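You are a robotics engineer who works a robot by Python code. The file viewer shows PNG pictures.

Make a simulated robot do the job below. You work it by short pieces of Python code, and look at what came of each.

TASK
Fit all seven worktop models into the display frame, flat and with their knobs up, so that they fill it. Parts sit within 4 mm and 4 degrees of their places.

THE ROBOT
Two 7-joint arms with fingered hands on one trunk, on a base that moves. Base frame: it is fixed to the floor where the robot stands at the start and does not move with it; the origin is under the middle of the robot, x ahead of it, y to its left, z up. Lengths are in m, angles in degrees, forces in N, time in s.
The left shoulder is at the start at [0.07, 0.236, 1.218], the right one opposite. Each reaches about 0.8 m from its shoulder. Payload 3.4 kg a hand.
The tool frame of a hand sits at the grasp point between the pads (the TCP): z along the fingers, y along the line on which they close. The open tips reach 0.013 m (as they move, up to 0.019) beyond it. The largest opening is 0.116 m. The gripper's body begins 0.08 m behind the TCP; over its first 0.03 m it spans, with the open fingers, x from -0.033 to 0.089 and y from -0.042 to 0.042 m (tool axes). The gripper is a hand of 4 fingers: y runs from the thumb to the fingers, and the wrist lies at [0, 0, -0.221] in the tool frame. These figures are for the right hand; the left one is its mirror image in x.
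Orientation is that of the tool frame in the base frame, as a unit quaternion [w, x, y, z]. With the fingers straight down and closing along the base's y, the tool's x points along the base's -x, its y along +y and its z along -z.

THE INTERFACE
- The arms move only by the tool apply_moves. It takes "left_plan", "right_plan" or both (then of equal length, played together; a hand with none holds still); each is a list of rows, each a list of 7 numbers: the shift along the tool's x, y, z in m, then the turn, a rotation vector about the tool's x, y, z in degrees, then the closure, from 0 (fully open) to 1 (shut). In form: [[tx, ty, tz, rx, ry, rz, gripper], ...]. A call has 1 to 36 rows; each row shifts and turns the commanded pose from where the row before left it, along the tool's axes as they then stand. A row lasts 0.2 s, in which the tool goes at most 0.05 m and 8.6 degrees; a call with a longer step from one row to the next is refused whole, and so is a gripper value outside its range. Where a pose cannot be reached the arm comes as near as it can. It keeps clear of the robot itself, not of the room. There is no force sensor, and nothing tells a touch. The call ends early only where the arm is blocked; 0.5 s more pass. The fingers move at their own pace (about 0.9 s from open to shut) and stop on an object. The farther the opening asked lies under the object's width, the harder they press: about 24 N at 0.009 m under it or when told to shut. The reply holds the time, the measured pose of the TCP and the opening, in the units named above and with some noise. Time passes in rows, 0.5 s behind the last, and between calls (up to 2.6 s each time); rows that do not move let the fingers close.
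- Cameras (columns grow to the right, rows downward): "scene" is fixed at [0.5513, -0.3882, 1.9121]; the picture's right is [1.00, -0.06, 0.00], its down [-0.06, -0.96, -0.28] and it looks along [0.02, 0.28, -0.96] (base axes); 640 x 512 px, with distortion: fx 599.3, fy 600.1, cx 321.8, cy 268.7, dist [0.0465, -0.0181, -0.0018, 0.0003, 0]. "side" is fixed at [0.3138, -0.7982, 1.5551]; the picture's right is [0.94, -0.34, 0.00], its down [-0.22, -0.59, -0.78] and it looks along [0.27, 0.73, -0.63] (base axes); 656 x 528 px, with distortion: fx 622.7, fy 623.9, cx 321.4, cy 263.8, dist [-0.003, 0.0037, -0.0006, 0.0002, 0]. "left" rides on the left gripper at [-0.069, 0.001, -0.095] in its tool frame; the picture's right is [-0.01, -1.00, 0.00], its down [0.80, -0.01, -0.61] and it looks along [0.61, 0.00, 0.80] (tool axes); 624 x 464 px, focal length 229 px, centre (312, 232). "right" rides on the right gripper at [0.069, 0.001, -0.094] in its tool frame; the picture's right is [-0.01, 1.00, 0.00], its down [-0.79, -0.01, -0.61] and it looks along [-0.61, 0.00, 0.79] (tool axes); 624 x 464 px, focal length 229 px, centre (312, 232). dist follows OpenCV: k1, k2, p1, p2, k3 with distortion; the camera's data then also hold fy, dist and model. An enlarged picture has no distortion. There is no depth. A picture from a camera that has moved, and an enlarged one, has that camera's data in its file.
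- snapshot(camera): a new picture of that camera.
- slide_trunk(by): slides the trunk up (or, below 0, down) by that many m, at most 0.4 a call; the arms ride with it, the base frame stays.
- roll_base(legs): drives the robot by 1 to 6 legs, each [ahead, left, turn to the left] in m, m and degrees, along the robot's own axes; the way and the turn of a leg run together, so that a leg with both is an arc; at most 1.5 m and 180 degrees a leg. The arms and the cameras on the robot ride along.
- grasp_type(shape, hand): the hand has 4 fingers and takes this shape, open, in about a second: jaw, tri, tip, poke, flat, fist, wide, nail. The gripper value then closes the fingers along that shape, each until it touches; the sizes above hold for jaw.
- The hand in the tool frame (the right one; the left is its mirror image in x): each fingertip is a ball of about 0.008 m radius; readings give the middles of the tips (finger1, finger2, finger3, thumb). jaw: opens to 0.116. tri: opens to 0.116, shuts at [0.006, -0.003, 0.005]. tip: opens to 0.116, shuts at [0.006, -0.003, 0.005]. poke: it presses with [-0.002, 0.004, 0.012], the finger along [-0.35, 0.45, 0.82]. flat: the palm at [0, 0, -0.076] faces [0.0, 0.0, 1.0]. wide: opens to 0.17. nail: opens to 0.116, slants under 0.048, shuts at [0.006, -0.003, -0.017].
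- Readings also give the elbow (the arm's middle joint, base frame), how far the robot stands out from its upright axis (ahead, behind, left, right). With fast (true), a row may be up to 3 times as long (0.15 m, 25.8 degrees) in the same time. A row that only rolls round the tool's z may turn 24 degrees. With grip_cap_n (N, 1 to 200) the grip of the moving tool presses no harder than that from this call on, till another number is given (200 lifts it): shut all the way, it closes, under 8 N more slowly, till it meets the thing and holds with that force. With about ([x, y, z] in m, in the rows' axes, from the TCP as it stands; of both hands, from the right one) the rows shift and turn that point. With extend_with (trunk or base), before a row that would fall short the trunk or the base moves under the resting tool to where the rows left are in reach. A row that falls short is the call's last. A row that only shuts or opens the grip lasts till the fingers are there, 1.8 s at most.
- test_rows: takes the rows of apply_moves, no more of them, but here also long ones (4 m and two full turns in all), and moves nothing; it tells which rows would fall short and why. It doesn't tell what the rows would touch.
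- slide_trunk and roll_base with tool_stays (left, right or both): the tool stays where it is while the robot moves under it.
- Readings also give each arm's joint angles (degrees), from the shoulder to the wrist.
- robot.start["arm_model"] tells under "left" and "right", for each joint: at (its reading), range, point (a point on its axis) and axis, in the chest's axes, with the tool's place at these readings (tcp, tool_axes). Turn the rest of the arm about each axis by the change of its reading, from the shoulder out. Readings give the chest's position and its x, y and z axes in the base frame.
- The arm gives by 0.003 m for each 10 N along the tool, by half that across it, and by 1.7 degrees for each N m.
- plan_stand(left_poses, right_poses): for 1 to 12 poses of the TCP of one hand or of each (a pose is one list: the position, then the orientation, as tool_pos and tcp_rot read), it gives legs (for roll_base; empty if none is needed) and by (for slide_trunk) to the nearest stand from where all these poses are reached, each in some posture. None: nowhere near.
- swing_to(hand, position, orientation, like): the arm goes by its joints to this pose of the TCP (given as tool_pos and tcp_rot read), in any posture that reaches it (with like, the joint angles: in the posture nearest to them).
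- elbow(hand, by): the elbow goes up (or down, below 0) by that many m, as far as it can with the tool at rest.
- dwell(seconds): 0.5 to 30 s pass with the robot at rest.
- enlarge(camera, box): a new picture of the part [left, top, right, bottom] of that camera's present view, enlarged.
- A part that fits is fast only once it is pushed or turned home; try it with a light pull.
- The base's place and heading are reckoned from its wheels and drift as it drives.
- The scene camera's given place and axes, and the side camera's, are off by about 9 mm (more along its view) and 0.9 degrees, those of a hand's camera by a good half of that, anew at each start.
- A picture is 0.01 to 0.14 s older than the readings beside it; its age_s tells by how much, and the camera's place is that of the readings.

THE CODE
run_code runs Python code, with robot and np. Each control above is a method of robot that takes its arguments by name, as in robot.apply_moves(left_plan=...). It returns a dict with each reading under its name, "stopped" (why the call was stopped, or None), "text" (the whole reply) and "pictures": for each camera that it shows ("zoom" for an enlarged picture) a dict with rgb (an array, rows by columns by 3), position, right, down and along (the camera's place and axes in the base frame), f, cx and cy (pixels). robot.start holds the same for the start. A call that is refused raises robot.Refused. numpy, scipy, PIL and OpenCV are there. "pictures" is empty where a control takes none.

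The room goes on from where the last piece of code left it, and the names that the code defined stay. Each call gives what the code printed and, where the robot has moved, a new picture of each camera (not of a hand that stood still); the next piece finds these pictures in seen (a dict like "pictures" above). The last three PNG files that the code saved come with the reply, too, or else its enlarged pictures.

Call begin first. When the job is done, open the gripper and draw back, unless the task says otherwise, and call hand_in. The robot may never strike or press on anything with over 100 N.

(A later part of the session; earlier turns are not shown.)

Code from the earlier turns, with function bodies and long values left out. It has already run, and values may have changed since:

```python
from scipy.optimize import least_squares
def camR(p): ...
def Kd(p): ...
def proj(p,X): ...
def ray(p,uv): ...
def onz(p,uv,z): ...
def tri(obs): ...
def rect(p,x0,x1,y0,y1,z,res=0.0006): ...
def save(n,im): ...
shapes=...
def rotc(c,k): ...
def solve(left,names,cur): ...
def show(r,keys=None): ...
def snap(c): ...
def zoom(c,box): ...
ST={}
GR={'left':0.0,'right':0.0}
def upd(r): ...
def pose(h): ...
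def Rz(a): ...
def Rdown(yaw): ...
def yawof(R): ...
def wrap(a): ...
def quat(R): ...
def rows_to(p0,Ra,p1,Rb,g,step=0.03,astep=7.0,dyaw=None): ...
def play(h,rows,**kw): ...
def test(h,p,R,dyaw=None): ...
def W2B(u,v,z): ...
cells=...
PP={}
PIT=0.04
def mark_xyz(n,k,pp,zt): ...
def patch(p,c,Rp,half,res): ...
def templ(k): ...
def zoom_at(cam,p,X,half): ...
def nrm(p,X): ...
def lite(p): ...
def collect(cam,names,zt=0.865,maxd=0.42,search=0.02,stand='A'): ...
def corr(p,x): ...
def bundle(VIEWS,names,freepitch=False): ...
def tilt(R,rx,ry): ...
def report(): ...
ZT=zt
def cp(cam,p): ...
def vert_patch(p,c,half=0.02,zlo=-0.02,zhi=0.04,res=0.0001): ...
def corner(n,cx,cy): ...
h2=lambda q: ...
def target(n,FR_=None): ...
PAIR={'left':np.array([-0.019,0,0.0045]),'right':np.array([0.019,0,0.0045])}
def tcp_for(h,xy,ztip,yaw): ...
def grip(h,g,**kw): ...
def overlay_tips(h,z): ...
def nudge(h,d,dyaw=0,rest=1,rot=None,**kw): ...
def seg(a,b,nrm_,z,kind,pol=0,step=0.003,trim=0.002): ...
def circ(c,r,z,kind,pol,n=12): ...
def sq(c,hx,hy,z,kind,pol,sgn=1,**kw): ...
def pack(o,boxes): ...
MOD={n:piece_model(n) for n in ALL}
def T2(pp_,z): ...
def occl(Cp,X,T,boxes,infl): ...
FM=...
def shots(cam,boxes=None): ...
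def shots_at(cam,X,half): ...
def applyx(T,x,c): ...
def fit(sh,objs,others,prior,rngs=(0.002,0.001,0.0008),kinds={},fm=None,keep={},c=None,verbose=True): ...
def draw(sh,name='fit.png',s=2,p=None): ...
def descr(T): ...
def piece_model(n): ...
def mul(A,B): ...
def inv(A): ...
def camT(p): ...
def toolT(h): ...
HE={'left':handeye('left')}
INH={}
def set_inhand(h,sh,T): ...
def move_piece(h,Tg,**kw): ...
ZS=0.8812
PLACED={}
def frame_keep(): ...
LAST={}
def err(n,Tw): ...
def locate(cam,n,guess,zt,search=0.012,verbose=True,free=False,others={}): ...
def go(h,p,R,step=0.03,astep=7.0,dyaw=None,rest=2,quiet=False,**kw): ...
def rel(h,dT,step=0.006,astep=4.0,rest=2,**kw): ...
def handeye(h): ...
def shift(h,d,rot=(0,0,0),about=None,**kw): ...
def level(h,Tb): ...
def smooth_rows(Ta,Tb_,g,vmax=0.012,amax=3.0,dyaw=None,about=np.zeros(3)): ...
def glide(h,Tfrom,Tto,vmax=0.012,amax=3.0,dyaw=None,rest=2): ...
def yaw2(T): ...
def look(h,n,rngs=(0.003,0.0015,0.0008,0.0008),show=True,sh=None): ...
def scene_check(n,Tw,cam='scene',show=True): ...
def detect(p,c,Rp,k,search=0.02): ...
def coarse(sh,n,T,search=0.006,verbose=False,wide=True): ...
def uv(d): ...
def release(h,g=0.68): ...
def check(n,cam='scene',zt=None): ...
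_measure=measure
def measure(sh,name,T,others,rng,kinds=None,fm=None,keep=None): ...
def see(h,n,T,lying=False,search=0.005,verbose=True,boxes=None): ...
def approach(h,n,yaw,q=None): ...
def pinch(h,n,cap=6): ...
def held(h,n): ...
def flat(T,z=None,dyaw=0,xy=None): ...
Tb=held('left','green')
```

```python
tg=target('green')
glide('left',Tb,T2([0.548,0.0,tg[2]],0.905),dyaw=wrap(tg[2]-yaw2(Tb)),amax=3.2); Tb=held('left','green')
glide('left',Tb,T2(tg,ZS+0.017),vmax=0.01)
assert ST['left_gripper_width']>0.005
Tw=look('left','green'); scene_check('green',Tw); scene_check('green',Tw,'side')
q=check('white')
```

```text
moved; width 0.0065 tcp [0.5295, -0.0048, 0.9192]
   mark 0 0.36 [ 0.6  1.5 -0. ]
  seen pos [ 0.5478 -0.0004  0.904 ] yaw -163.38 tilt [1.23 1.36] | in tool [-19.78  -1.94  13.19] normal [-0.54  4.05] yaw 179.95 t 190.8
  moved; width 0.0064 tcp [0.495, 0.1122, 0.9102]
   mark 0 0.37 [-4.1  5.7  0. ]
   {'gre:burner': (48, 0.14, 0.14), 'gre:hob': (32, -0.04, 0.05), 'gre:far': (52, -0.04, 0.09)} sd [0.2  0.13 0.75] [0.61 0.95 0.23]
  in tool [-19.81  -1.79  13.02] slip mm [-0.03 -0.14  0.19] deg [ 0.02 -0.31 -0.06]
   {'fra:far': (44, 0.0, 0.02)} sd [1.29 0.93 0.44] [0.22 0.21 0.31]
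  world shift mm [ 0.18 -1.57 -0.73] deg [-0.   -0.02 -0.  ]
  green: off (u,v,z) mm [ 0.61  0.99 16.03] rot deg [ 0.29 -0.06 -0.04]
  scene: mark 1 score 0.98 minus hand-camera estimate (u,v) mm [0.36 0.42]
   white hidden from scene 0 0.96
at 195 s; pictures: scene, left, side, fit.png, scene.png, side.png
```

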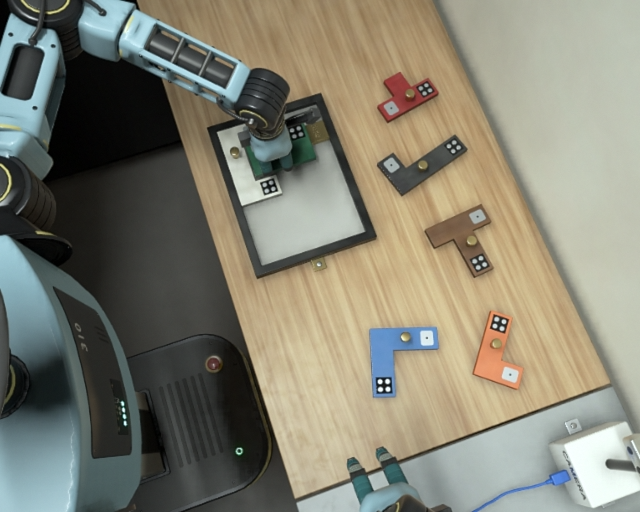

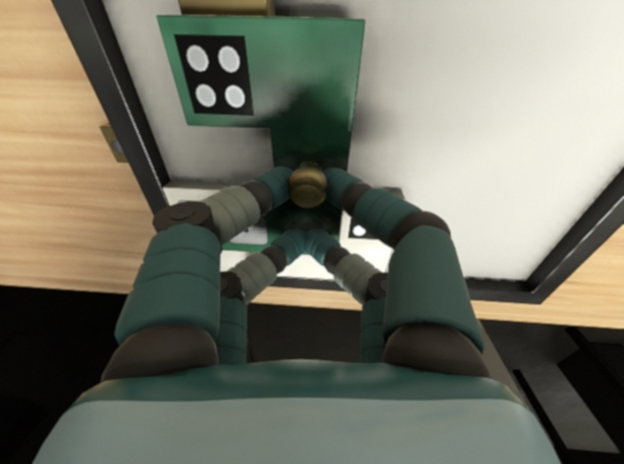

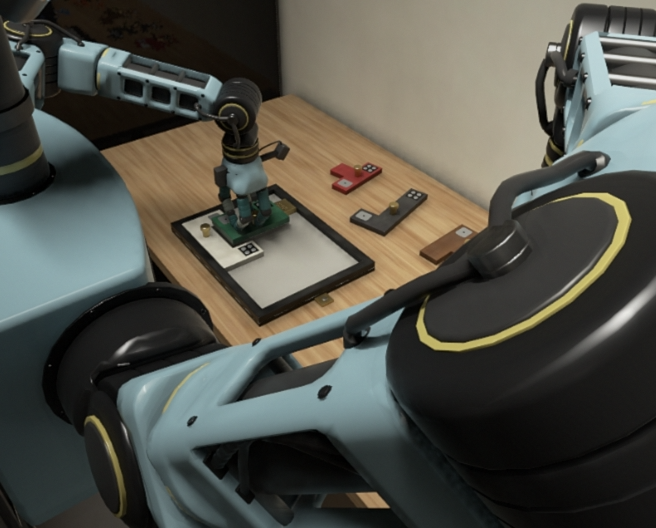

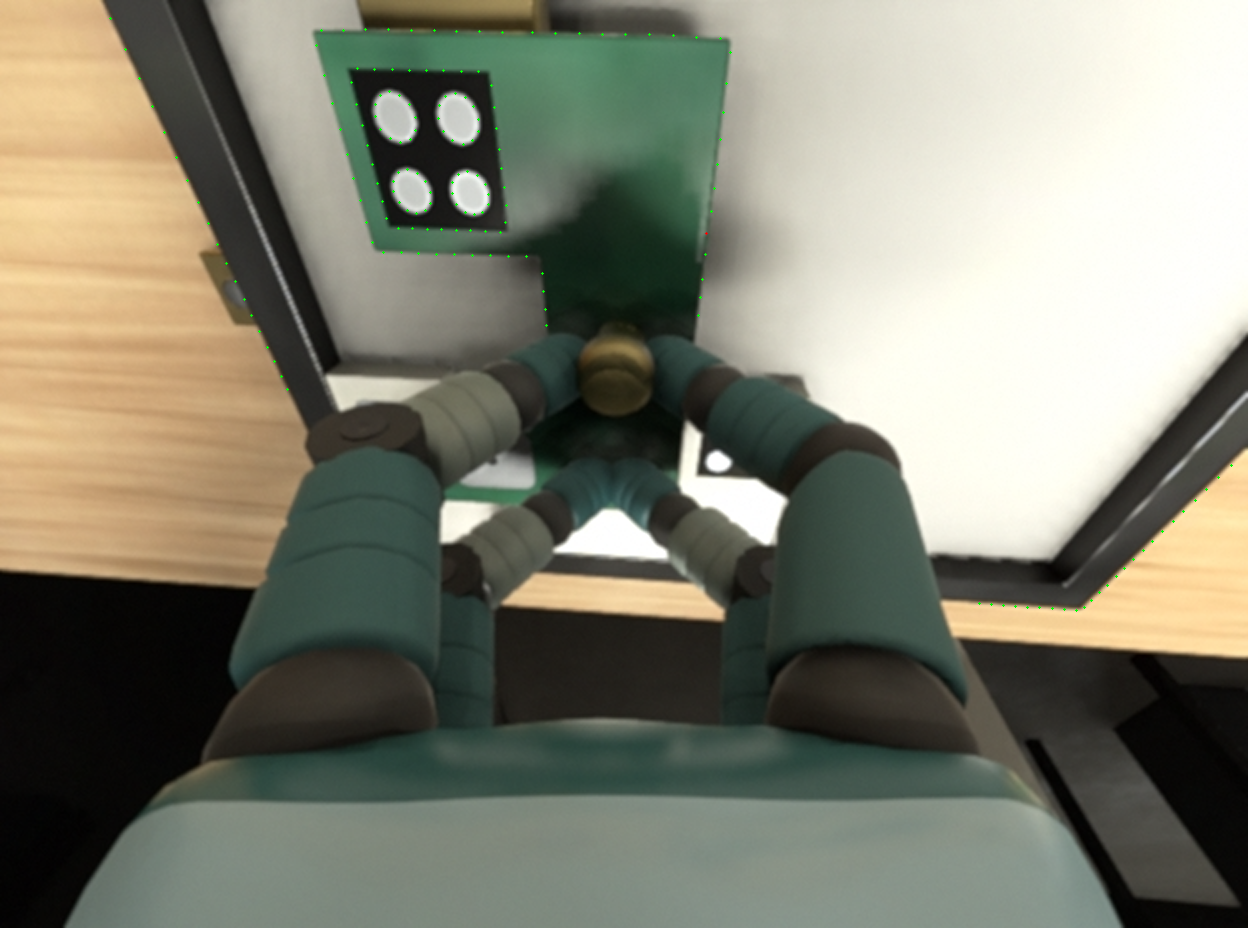

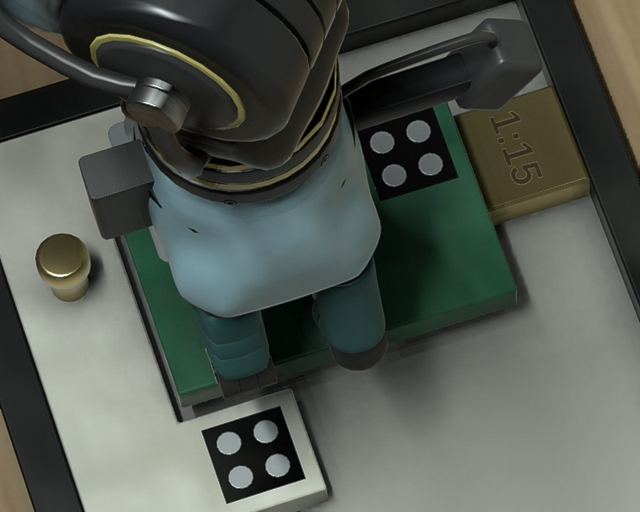

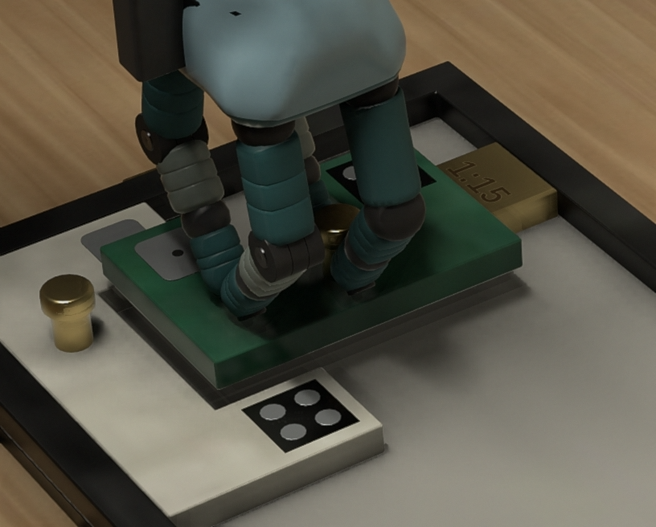

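```python
def marks_seen(n,T,cams=('scene','side'),search=0.005,keepimg=False):
    out=[]; ctr=T[0]@np.r_[(np.mean(shapes[n],0)-cells[n][2])*PIT,0]+T[1]
    for cam in cams:
        z=cp(cam,zoom_at(cam,FULL[cam],ctr,0.09)); 
        if keepimg: save(cam+'.png',z['rgb'])
        for k in(0,1):
            m=np.r_[(np.array(cells[n][k])-np.array(cells[n][2]))*PIT,0]
            Y,sc,_=detect(z,T[0]@m+T[1],T[0],k,search)
            if sc>0.85: out.append((cam,k,m,z,Y))
    return out
FULL={c_:cp(c_,snap(c_)) for c_ in('scene','side')}
def fuse(n,Tw,prior=(0.0008,0.0008,0.0007,0.008,0.008,0.004),keepimg=False,search=0.005):
    ms=marks_seen(n,Tw,keepimg=keepimg,search=search)
    def res(x,raw=False):
        T=applyx(Tw,x,Tw[1]); o=[]
        for cam,k,m,z,Y in ms:
            P=T[0]@m+T[1]; o+=list((nrm(z,P)-nrm(z,Y))*np.linalg.norm(P-z['position'])/(1e-3 if raw else 0.00015 if cam=='scene' else 0.0002))
        return np.array(o) if raw else np.r_[o,x/np.array(prior)]
    x=least_squares(res,np.zeros(6),x_scale=np.array(prior)).x; T=applyx(Tw,x,Tw[1])
    print('  fused',[(m[0],m[1]) for m in ms],'resid',np.round(res(x,True),2),end=''); err(n,T); return T
Twh=fuse('white',T2(PLACED['white'],ZS),prior=(0.003,0.003,0.003,1e-4,1e-4,0.01))
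Tf=fuse('green',Tw)
```

```text
fused [('scene', 1), ('side', 1)] resid [ 0.1   0.04 -0.19 -0.04]  white: off (u,v,z) mm [-0.96  0.35 -0.54] rot deg [0.   0.   0.02]
  fused [('scene', 1)] resid [-0.01  0.01]  green: off (u,v,z) mm [ 0.93  1.28 16.19] rot deg [ 0.34 -0.1  -0.04]
at 195 s; pictures: 577_zoom.png, 578_zoom.png, 579_zoom.png
```

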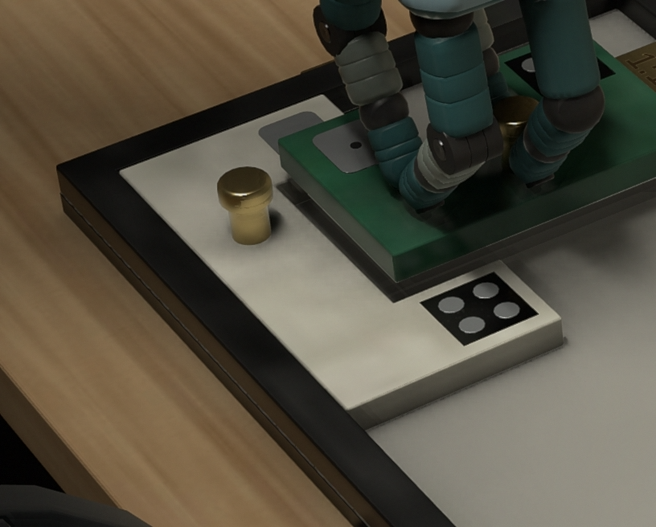

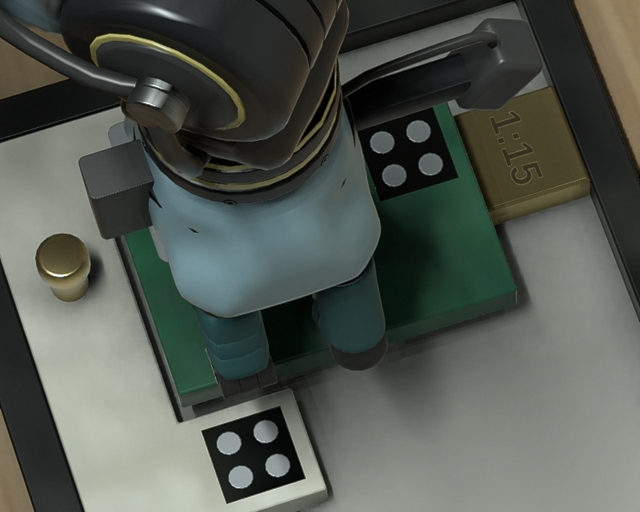

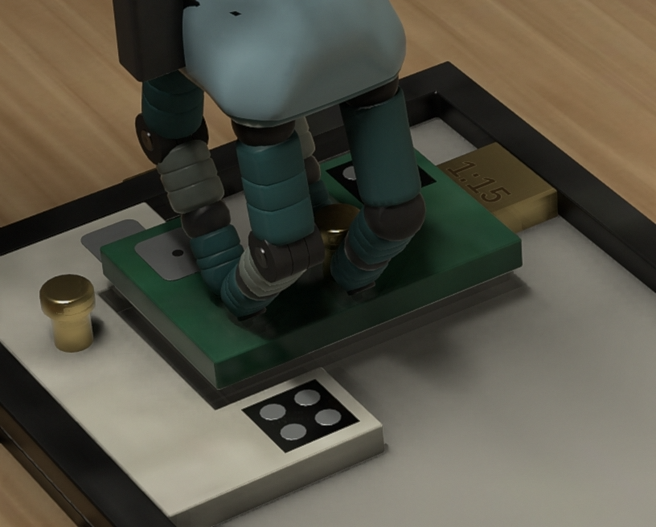

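```python
ZS=0.8807; PLACED['white']=np.array([Twh[1][0],Twh[1][1],yaw2(Twh)])
import io,contextlib
def quiet(f,*a,**k):
    with contextlib.redirect_stdout(io.StringIO()) as s: r=f(*a,**k)
    return r,s.getvalue()
def where(h,n,img=False,**kw):
    assert ST[h+'_gripper_width']>0.005,'lost it'
    Tw,txt=quiet(look,h,n,show=img,**kw)
    print(''.join(l+'\n' for l in txt.splitlines() if any(w in l for w in('in tool','off (','few','world shift'))),end='')
    return fuse(n,Tw,keepimg=img)
def goal(n,bias,z):
    tg=target(n); d=uv([bias[0],bias[1],0]); return T2([tg[0]+d[0],tg[1]+d[1],tg[2]+(bias[2] if len(bias)>2 else 0)],ZS+z)
def steer(h,Tw,Tg,tilt=True,step=0.0015):
    if not tilt: Tg=(Rz(wrap(yaw2(Tg)-yaw2(Tw)))@Tw[0],Tg[1])
    dT=mul(INH[h],mul(mul(inv(Tw),Tg),inv(INH[h])))
    return rel(h,dT,step=step,astep=0.7)
bias=(-0.0004,0.0003)
steer('left',Tf,goal('green',bias,0.0145)); Tf=where('left','green')
steer('left',Tf,goal('green',bias,0.0135)); Tf=where('left','green')
d,rv=err('green',Tf)
if np.abs(d[:2]-bias).max()<0.0007:
    steer('left',Tf,goal('green',bias,0.007),tilt=False); Tf=where('left','green',img=True)
```

```text
in tool [-19.8   -1.77  13.08] slip mm [ 0.   -0.02 -0.06] deg [-0.05  0.01 -0.02]
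  world shift mm [-0.37 -0.66  0.75] deg [-0.02 -0.    0.01]
  green: off (u,v,z) mm [-0.13 -0.88 14.28] rot deg [-0.27 -0.16 -0.08]
  fused [('scene', 1)] resid [-0.01  0.02]  green: off (u,v,z) mm [ 0.26 -0.42 14.51] rot deg [-0.21 -0.23 -0.07]
  in tool [-19.76  -1.71  13.33] slip mm [ 0.04 -0.08 -0.24] deg [-0.14  0.   -0.04]
  world shift mm [-0.12 -0.58  0.75] deg [-0.03  0.02 -0.08]
  green: off (u,v,z) mm [-0.17 -0.31 12.88] rot deg [-0.2   0.47 -0.16]
  fused [('scene', 1)] resid [0.01 0.01]  green: off (u,v,z) mm [-0.32 -0.07 12.96] rot deg [-0.18  0.44 -0.14]
  green: off (u,v,z) mm [-0.32 -0.07 12.96] rot deg [-0.18  0.44 -0.14]
  in tool [-19.83  -1.78  13.12] slip mm [-0.07  0.09  0.2 ] deg [ 0.09 -0.04  0.04]
  world shift mm [-0.4   0.1   0.69] deg [-0.01  0.   -0.01]
  green: off (u,v,z) mm [-0.48  0.55  7.14] rot deg [-0.2   0.51 -0.08]
  fused [('scene', 1)] resid [-0.    0.01]  green: off (u,v,z) mm [-0.34  0.75  7.23] rot deg [-0.17  0.49 -0.08]
at 198 s; pictures: scene, left, side, fit.png, scene.png, side.png
```

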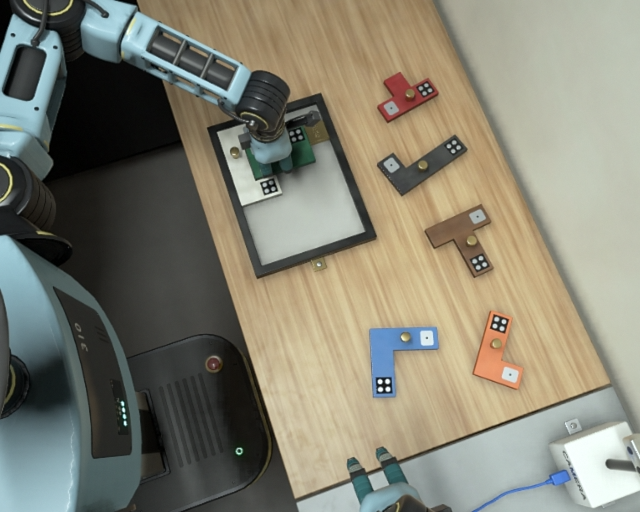

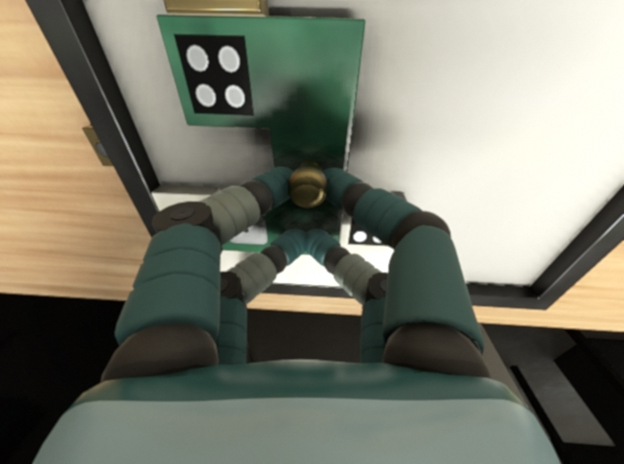

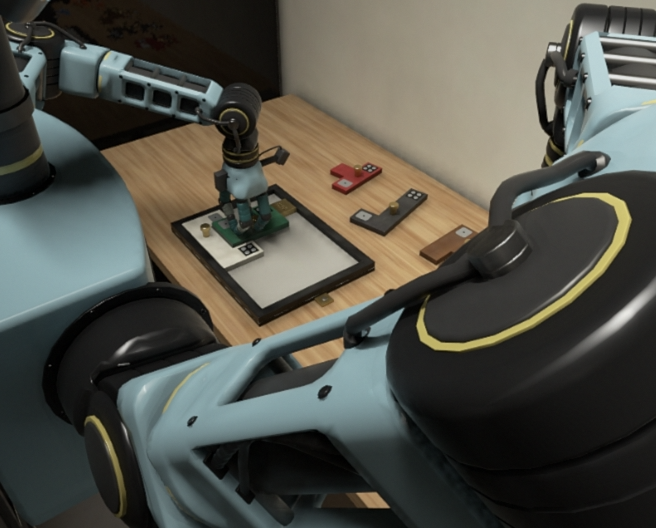

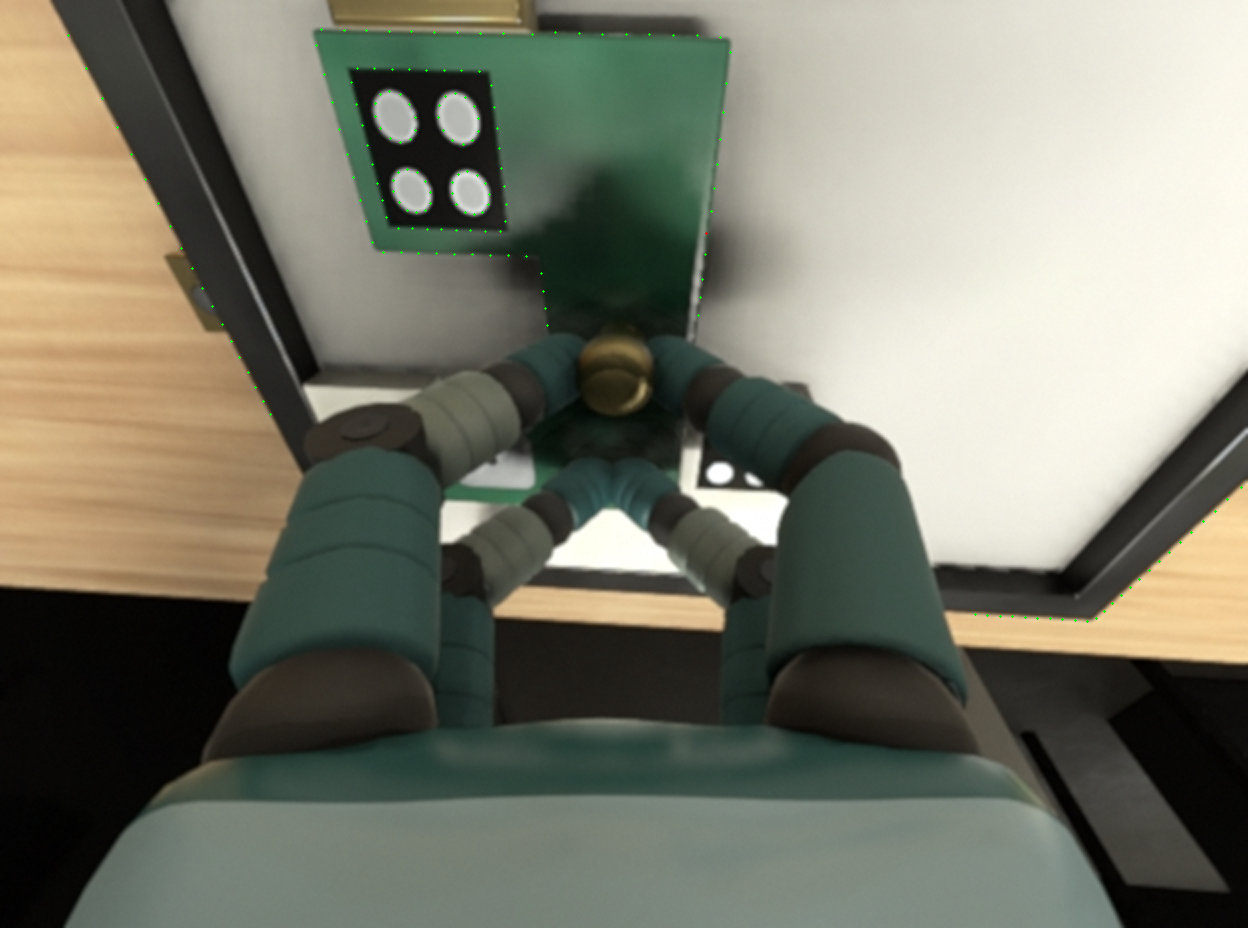

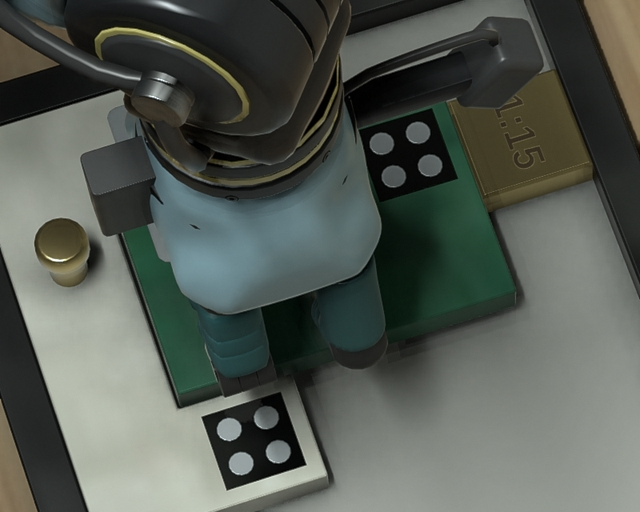

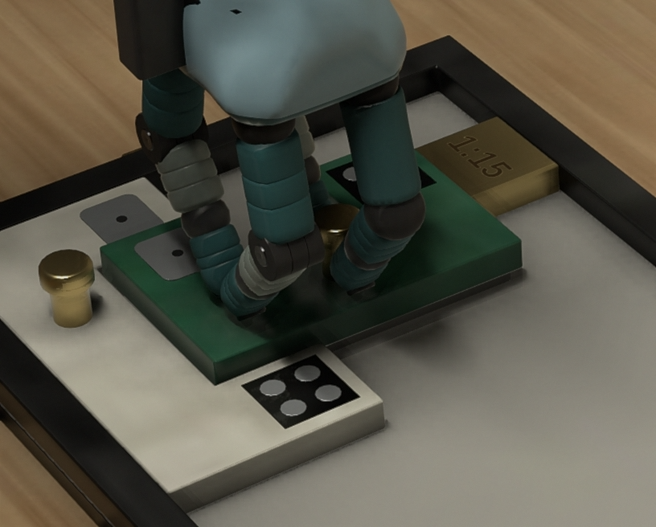

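```python
def release(h,g=0.72):
    GR[h]=0.85; play(h,[[0,0,0,0,0,0,0.85]]*2)
    GR[h]=g; shift(h,[0,0,0.0015],step=0.001)
    print('  opened',ST[h+'_gripper_width'],ST[h+'_fingertips'])
    shift(h,[0,0,0.035],step=0.005,rest=0)
steer('left',Tf,goal('green',(-0.0004,0.0),0.0003),tilt=False); Tf=where('left','green')
d,rv=err('green',Tf); assert d[2]<0.0025
release('left')
go('left',W2B(0.05,0.36,1.0),Rdown(30))
def survey(names=None):
    for n in (list(PLACED) if names is None else names):
        T=fuse(n,T2(PLACED.get(n,target(n)),ZS),prior=(0.003,0.003,0.0005,0.003,0.003,0.02)); PLACED[n]=np.array([T[1][0],T[1][1],yaw2(T)])
survey(['white','green'])
save('scene.png',zoom('scene',[195,85,395,285])['rgb'])
```

```text
in tool [-19.96  -1.83  12.56] slip mm [-0.12  0.08  0.56] deg [ 0.41  0.11 -0.1 ]
  world shift mm [-0.53 -0.63  0.81] deg [-0.02  0.   -0.01]
  green: off (u,v,z) mm [-0.03 -0.51  0.35] rot deg [-0.63  0.38 -0.24]
  fused [('scene', 1)] resid [0.   0.01]  green: off (u,v,z) mm [ 0.01 -0.26  0.45] rot deg [-0.59  0.35 -0.23]
  green: off (u,v,z) mm [ 0.01 -0.26  0.45] rot deg [-0.59  0.35 -0.23]
  opened 0.0315 [[-0.0189, 0.0243, 0.0047], [0.0194, 0.0238, 0.006], [0.0179, -0.0247, 0.0049], [-0.0194, -0.0238, 0.0053]]
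left at [0.4075 0.2888 0.9981] err mm [-1.3 -1.  -1.9] rot err [-0.25  0.05  0.27] w 0.0314 t 206.9
  fused [('scene', 0), ('scene', 1), ('side', 0), ('side', 1)] resid [ 0.12  0.1   0.09 -0.02 -0.21 -0.09 -0.2  -0.01]  white: off (u,v,z) mm [-0.87  0.41 -0.04] rot deg [ 0.03  0.   -0.  ]
  fused [('scene', 0), ('scene', 1), ('side', 0), ('side', 1)] resid [ 0.1   0.06  0.1   0.02 -0.21 -0.07 -0.17 -0.02]  green: off (u,v,z) mm [-0.25 -0.39 -0.07] rot deg [-0.01 -0.01 -0.27]
at 207 s; pictures: scene, left, side, scene.png
```

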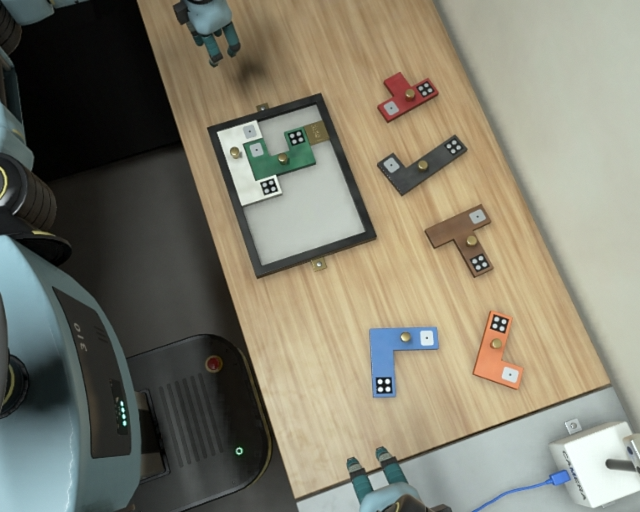

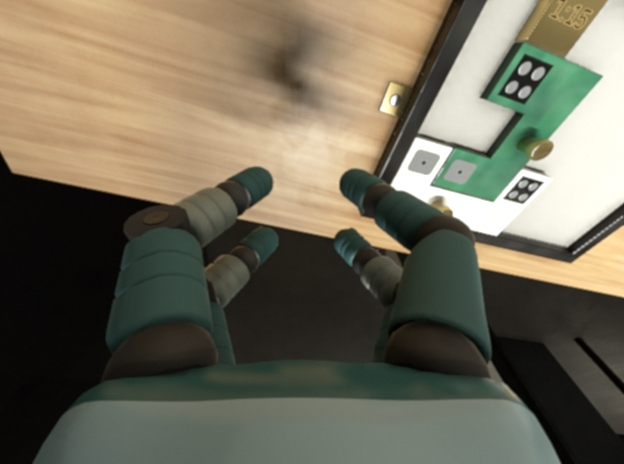

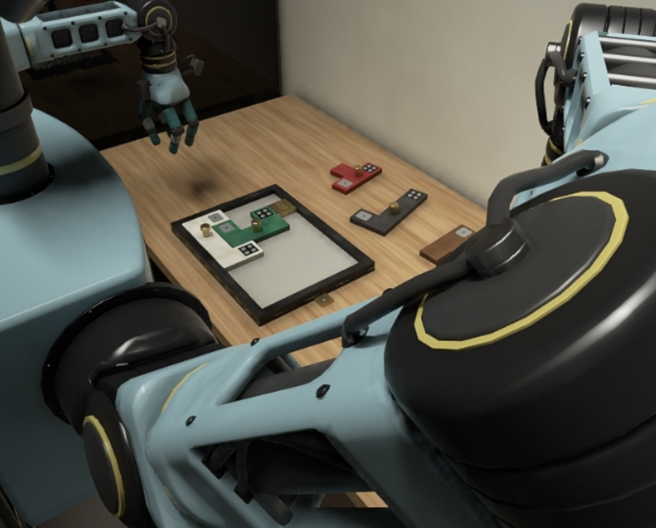

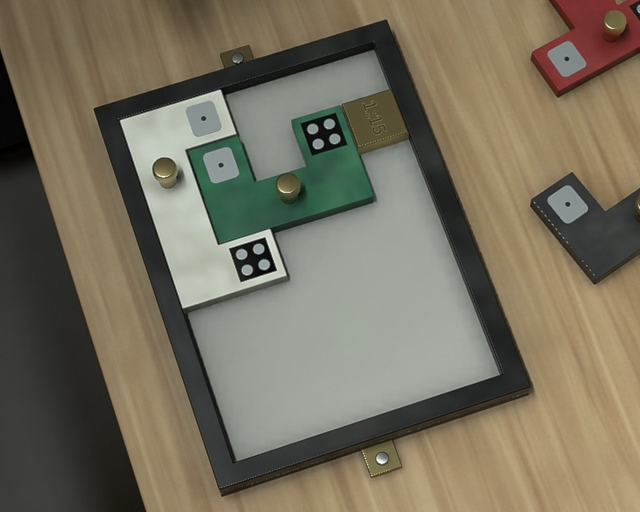

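```python
grip('left',0.62)
print(test('left',tcp_for('left',PP['blue'],ZT+0.009,-35),Rdown(-35),-65))
go('left',W2B(0.15,0.0,0.98),Rdown(-35),dyaw=-65)
tx=test('left',tcp_for('left',PP['blue'],ZT+0.009,-35),Rdown(-35)); print(tx)
if tx.startswith('every'):
    go('left',tcp_for('left',PP['blue'],ZT+0.07,-35),Rdown(-35))
    Tb=approach('left','blue',-35); print(ST['left_joint angles'])
```

```text
width 0.0431 [[-0.018, 0.03, 0.0051], [0.0194, 0.0302, 0.0052], [0.0197, -0.0297, 0.0051], [-0.0187, -0.031, 0.005]]
every row is in reach
left fingertips at the last pose, as now bent (base frame): [[0.734, -0.204, 0.882], [0.703, -0.182, 0.882], [0.669, -0.231, 0.881], [0.7, -0.253, 0.881]]
left at [ 0.6059 -0.0286  0.9818] err mm [1.7 0.1 1.8] rot err [ 0.22 -0.07 -0.06] w 0.0432 t 211.1
every row is in reach
left fingertips at the last pose, as now bent (base frame): [[0.733, -0.204, 0.88], [0.701, -0.182, 0.88], [0.667, -0.231, 0.88], [0.698, -0.253, 0.88]]
left at [ 0.7005 -0.2176  0.9456] err mm [-0.2 -0.1 -2. ] rot err [ 0.22 -0.07 -0.02] w 0.0432 t 214.1
left at [ 0.702  -0.2172  0.9146] err mm [1.3 0.3 1. ] rot err [-0.25 -0.04 -0.02] w 0.0432 t 215.3
   {'blu:far': (42, 0.01, 0.07), 'blu:dot': (16, 0.01, 0.02), 'blu:hob': (32, -0.04, 0.05), 'blu:near': (17, -0.12, 0.12), 'blu:burner': (48, 0.12, 0.12)} sd [0.08 0.08 0.32] [0.26 0.26 0.06]
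  seen pos [ 0.7173 -0.2291  0.8718] yaw -1.45 tilt [ 0.13 -0.3 ] | in tool [-18.16   0.94  41.76] normal [-0.03 -0.43] yaw 33.64 t 215.3
  seen pos [ 0.716  -0.2274  0.8722] yaw -1.42 tilt [ 0.15 -0.4 ] | in tool [-19.09  -0.35  17.66] normal [ 0.1 -0.5] yaw 33.54 t 216.6
  seen pos [ 0.7163 -0.2291  0.8725] yaw -1.39 tilt [ 0.08 -0.37] | in tool [-19.7    0.1   13.87] normal [ 0.05 -0.46] yaw 33.58 t 217.4
  seen pos [ 0.7158 -0.2279  0.8738] yaw -1.39 tilt [ 0.05 -0.34] | in tool [-18.32  -0.2   13.96] normal [ 0.14 -0.4 ] yaw 33.58 t 218.1
[78.9, -2.0, -95.1, 52.3, -95.9, 79.3, -85.9]
at 218 s; pictures: scene, left, side, fit.png
```

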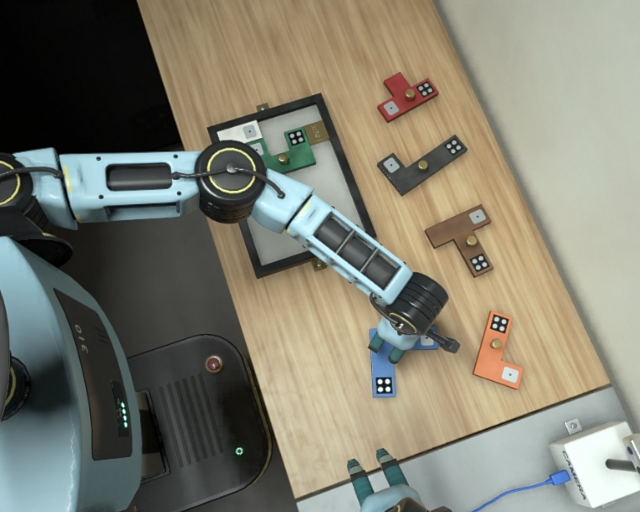

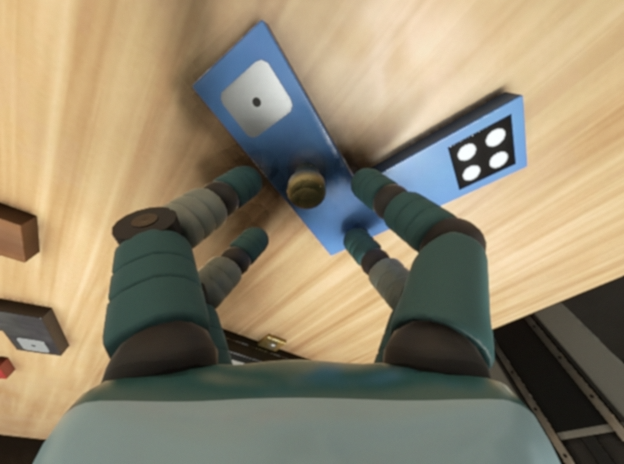

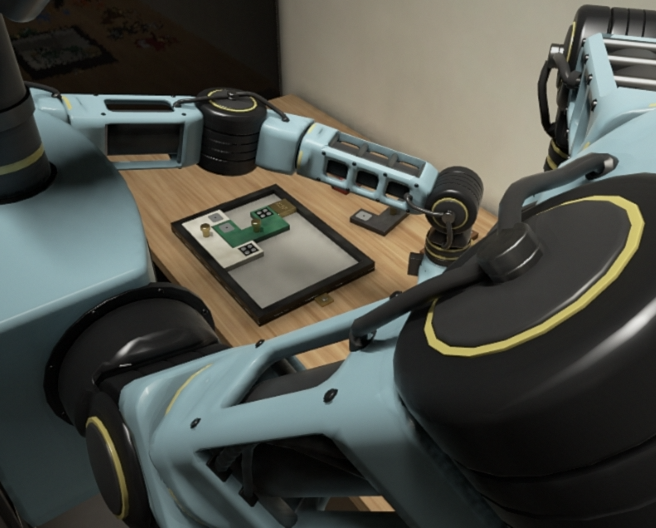

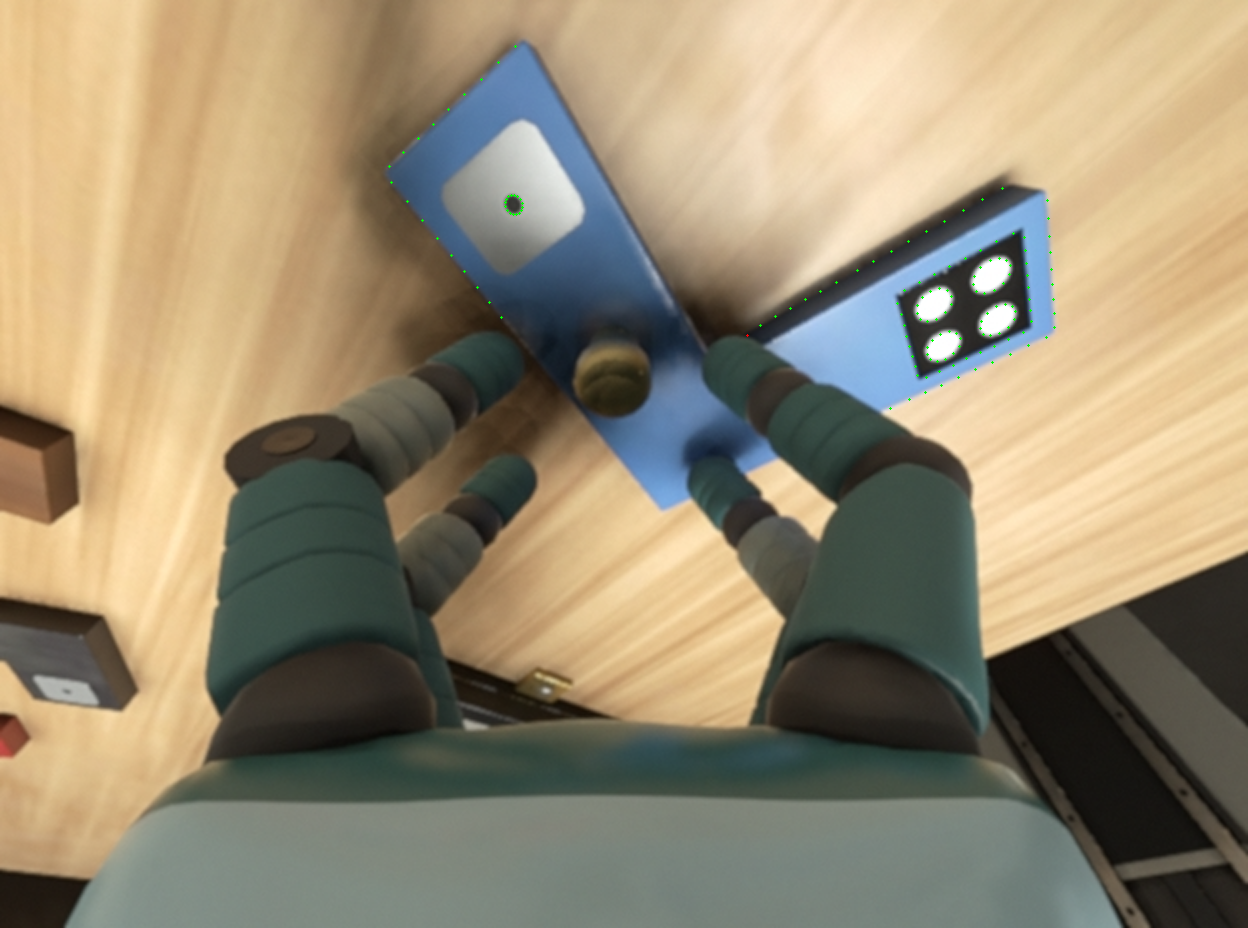

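```python
Tb=pinch('left','blue')
shift('left',[0,0,0.010],step=0.003); Tb=held('left','blue')
glide('left',Tb,flat(Tb,0.895),vmax=0.004,amax=1.5); Tb=held('left','blue')
glide('left',Tb,flat(Tb,0.905,17,xy=[0.60,-0.12]),vmax=0.01); Tb=held('left','blue'); draw(LAST['sh'])
```

```text
width 0.0089 [[-0.019, 0.0146, 0.0054], [0.0192, 0.007, 0.0045], [0.0191, -0.0067, 0.0052], [-0.0171, -0.0159, 0.0039]]
   {'blu:far': (38, 0.05, 0.07), 'blu:dot': (16, -0.01, 0.03), 'blu:near': (17, -0.3, 0.3), 'blu:burner': (48, 0.06, 0.09), 'blu:hob': (32, -0.05, 0.05)} sd [0.08 0.1  0.41] [0.34 0.31 0.08]
  seen pos [ 0.7167 -0.2284  0.8814] yaw -2.76 tilt [ 0.87 -5.98] | in tool [-19.13  -0.17  13.14] normal [ 4.32 -4.18] yaw 32.32 t 222.1
0.0086 [[-0.0192, 0.011, 0.0046], [0.0191, 0.0058, 0.0032], [0.0193, -0.0068, 0.0038], [-0.0184, -0.0155, 0.0044]]
  seen pos [ 0.7171 -0.2289  0.8909] yaw -3.19 tilt [ 1.53 -6.04] | in tool [-19.03  -0.04  13.25] normal [ 3.89 -4.74] yaw 31.84 t 223.4
  moved; width 0.0085 tcp [0.703, -0.217, 0.9101]
  seen pos [ 0.7166 -0.2288  0.8954] yaw -2.81 tilt [-0.28 -0.29] | in tool [-19.14  -0.01  13.12] normal [ 4.36 -4.95] yaw 32.03 t 225.5
  moved; width 0.0086 tcp [0.5834, -0.1109, 0.9199]
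  seen pos [ 0.6002 -0.1182  0.9044] yaw 14.33 tilt [-0.78  0.45] | in tool [-19.21   0.44  13.46] normal [ 4.54 -3.8 ] yaw 32.35 t 230.0
at 230 s; pictures: scene, left, side, fit.png
```

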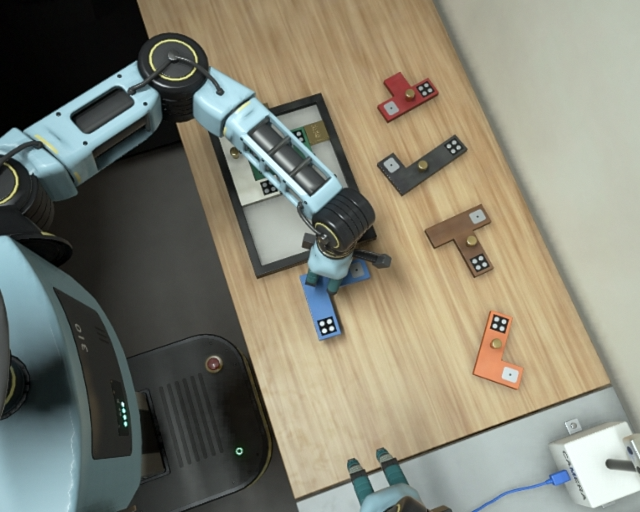

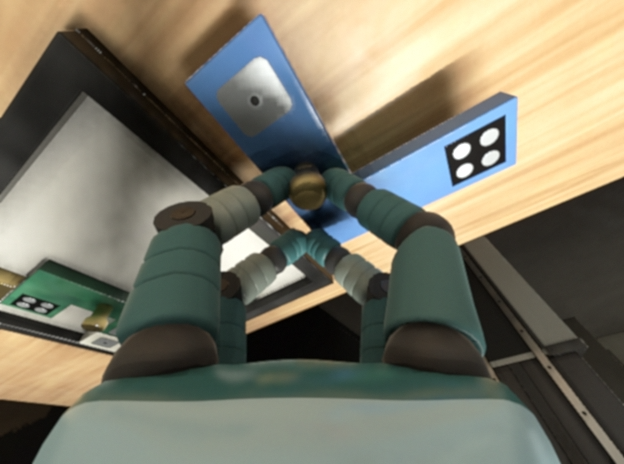

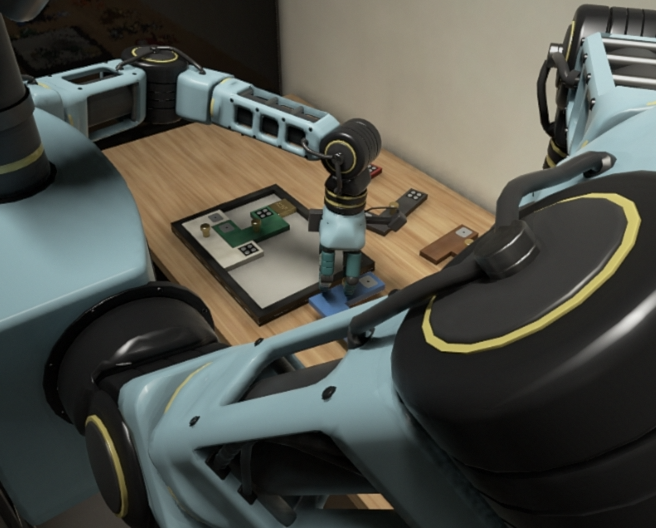

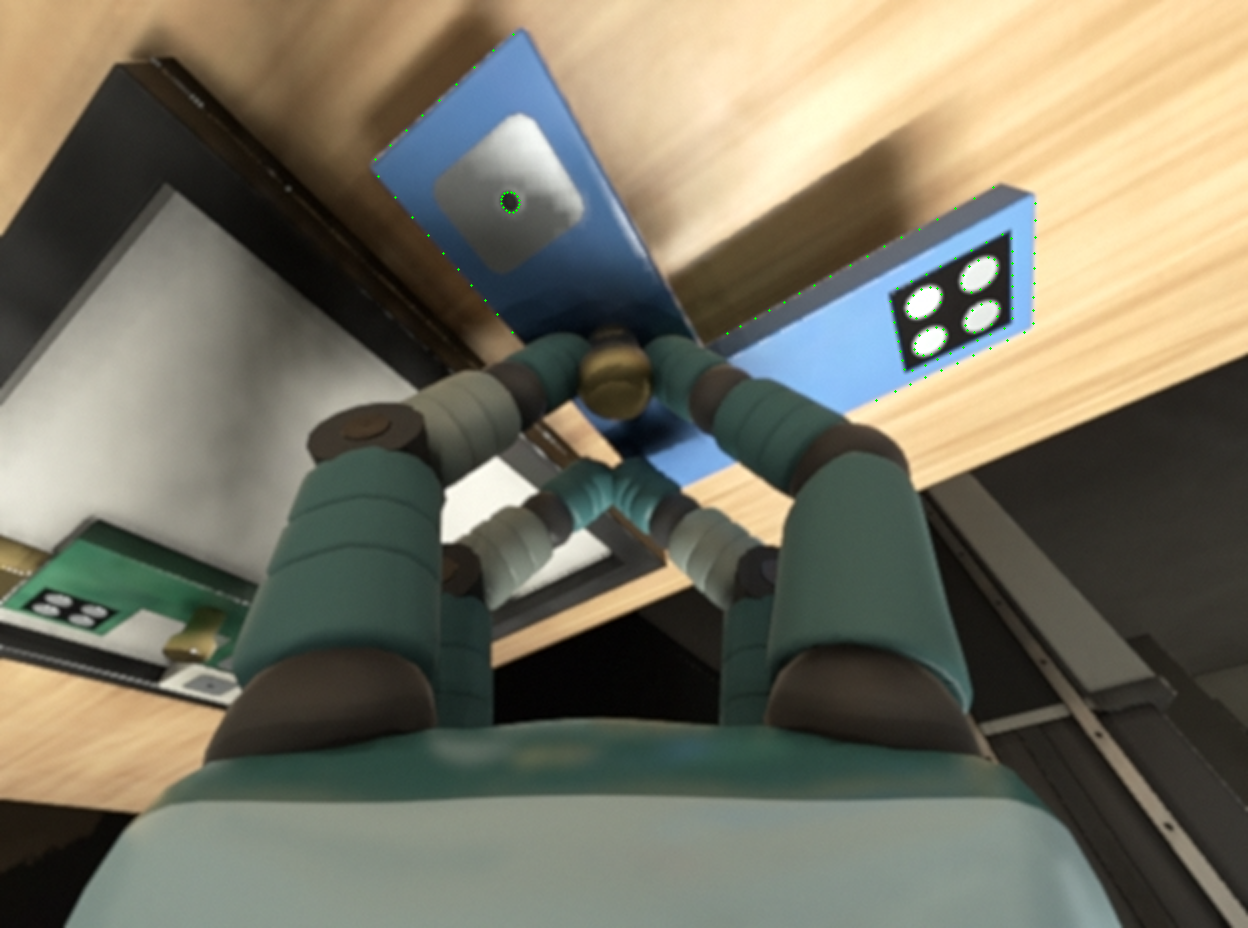

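```python
def insert(h,n,bias,Tf,tol=0.0006):
    b2=np.array(bias[:2])
    for i in range(4):
        steer(h,Tf,goal(n,bias,0.0145)); Tf=where(h,n); (d,rv),_=quiet(err,n,Tf)
        if np.abs(d[:2]-b2).max()<tol and abs(rv[2]-(bias[2] if len(bias)>2 else 0))<0.35 and np.abs(rv[:2]).max()<0.9: break
    else: print('not aligned'); return Tf,False
    steer(h,Tf,goal(n,bias,0.0075),tilt=False); Tf=where(h,n); (d,rv),_=quiet(err,n,Tf)
    if d[2]>0.0092 or np.abs(rv[:2]).max()>1.8: print('seems to rest on an edge'); return Tf,False
    steer(h,Tf,goal(n,bias,0.0003),tilt=False); Tf=where(h,n,img=True); (d,rv),_=quiet(err,n,Tf)
    return Tf,(d[2]<0.002 and np.abs(rv[:2]).max()<1.8)
glide('left',Tb,goal('blue',(0,0),0.019),vmax=0.01)
Tf=where('left','blue')
Tf,ok=insert('left','blue',(-0.0004,-0.0001),Tf); print(ok)
```

```text
moved; width 0.0086 tcp [0.4814, 0.0339, 0.9143]
  in tool [-19.16   0.5   13.6 ] slip mm [-0.02  0.08 -0.14] deg [-0.07  0.17 -0.24]
  world shift mm [ 0.96 -1.   -0.21] deg [0.09 0.16 0.06]
  blue: off (u,v,z) mm [-1.43  0.34 18.36] rot deg [-0.69  0.04 -0.32]
  fused [('scene', 0), ('scene', 1), ('side', 0), ('side', 1)] resid [ 0.08  0.08  0.09 -0.04 -0.14 -0.06 -0.2   0.02]  blue: off (u,v,z) mm [-1.29 -0.55 18.32] rot deg [-0.64  0.02 -0.15]
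  in tool [-19.18   0.5   13.57] slip mm [ 0.02 -0.01  0.03] deg [-0.03  0.03  0.09]
  world shift mm [-0.61 -1.33  0.29] deg [ 0.1   0.09 -0.06]
  blue: off (u,v,z) mm [ 0.79 -0.1  14.05] rot deg [-0.09  0.03 -0.03]
  fused [('scene', 0), ('scene', 1), ('side', 0), ('side', 1)] resid [ 0.05  0.05  0.11 -0.05 -0.14 -0.01 -0.14  0.03]  blue: off (u,v,z) mm [ 0.47 -0.98 14.35] rot deg [-0.09 -0.06 -0.07]
  in tool [-19.21   0.5   13.57] slip mm [ 0.02 -0.02  0.  ] deg [-0.06 -0.07  0.09]
  world shift mm [ 0.04 -0.97  0.83] deg [0.08 0.11 0.  ]
  blue: off (u,v,z) mm [-0.06  0.94 14.4 ] rot deg [-0.17 -0.07 -0.  ]
  fused [('scene', 0), ('scene', 1), ('side', 0), ('side', 1)] resid [ 0.11  0.08  0.22 -0.   -0.25 -0.05 -0.37 -0.01]  blue: off (u,v,z) mm [-0.27  0.19 14.58] rot deg [-0.16 -0.13 -0.  ]
  in tool [-19.17   0.5   13.54] slip mm [-0.02  0.02  0.04] deg [ 0.09  0.07 -0.15]
  world shift mm [ 0.43 -2.33 -0.84] deg [ 0.07  0.06 -0.07]
  blue: off (u,v,z) mm [-0.22  0.67  7.77] rot deg [-0.14  0.04 -0.05]
  fused [('scene', 0), ('scene', 1), ('side', 0), ('side', 1)] resid [ 0.07  0.06  0.11 -0.05 -0.17 -0.02 -0.15  0.02]  blue: off (u,v,z) mm [-0.57 -0.28  7.96] rot deg [-0.1  -0.05 -0.09]
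  in tool [-19.19   0.45  13.28] slip mm [ 0.01 -0.06  0.26] deg [ 0.12 -0.14 -0.24]
  world shift mm [-1.32 -1.8   1.35] deg [ 0.06  0.06 -0.2 ]
  blue: off (u,v,z) mm [-0.32  0.73  0.13] rot deg [ 0.1  -0.06  0.2 ]
  fused [('scene', 0), ('scene', 1), ('side', 0), ('side', 1)] resid [ 0.07  0.06  0.11 -0.04 -0.16 -0.05 -0.16  0.02]  blue: off (u,v,z) mm [-0.72 -0.19  0.15] rot deg [ 0.09 -0.05  0.19]
True
at 241 s; pictures: scene, left, side, fit.png, scene.png, side.png
```

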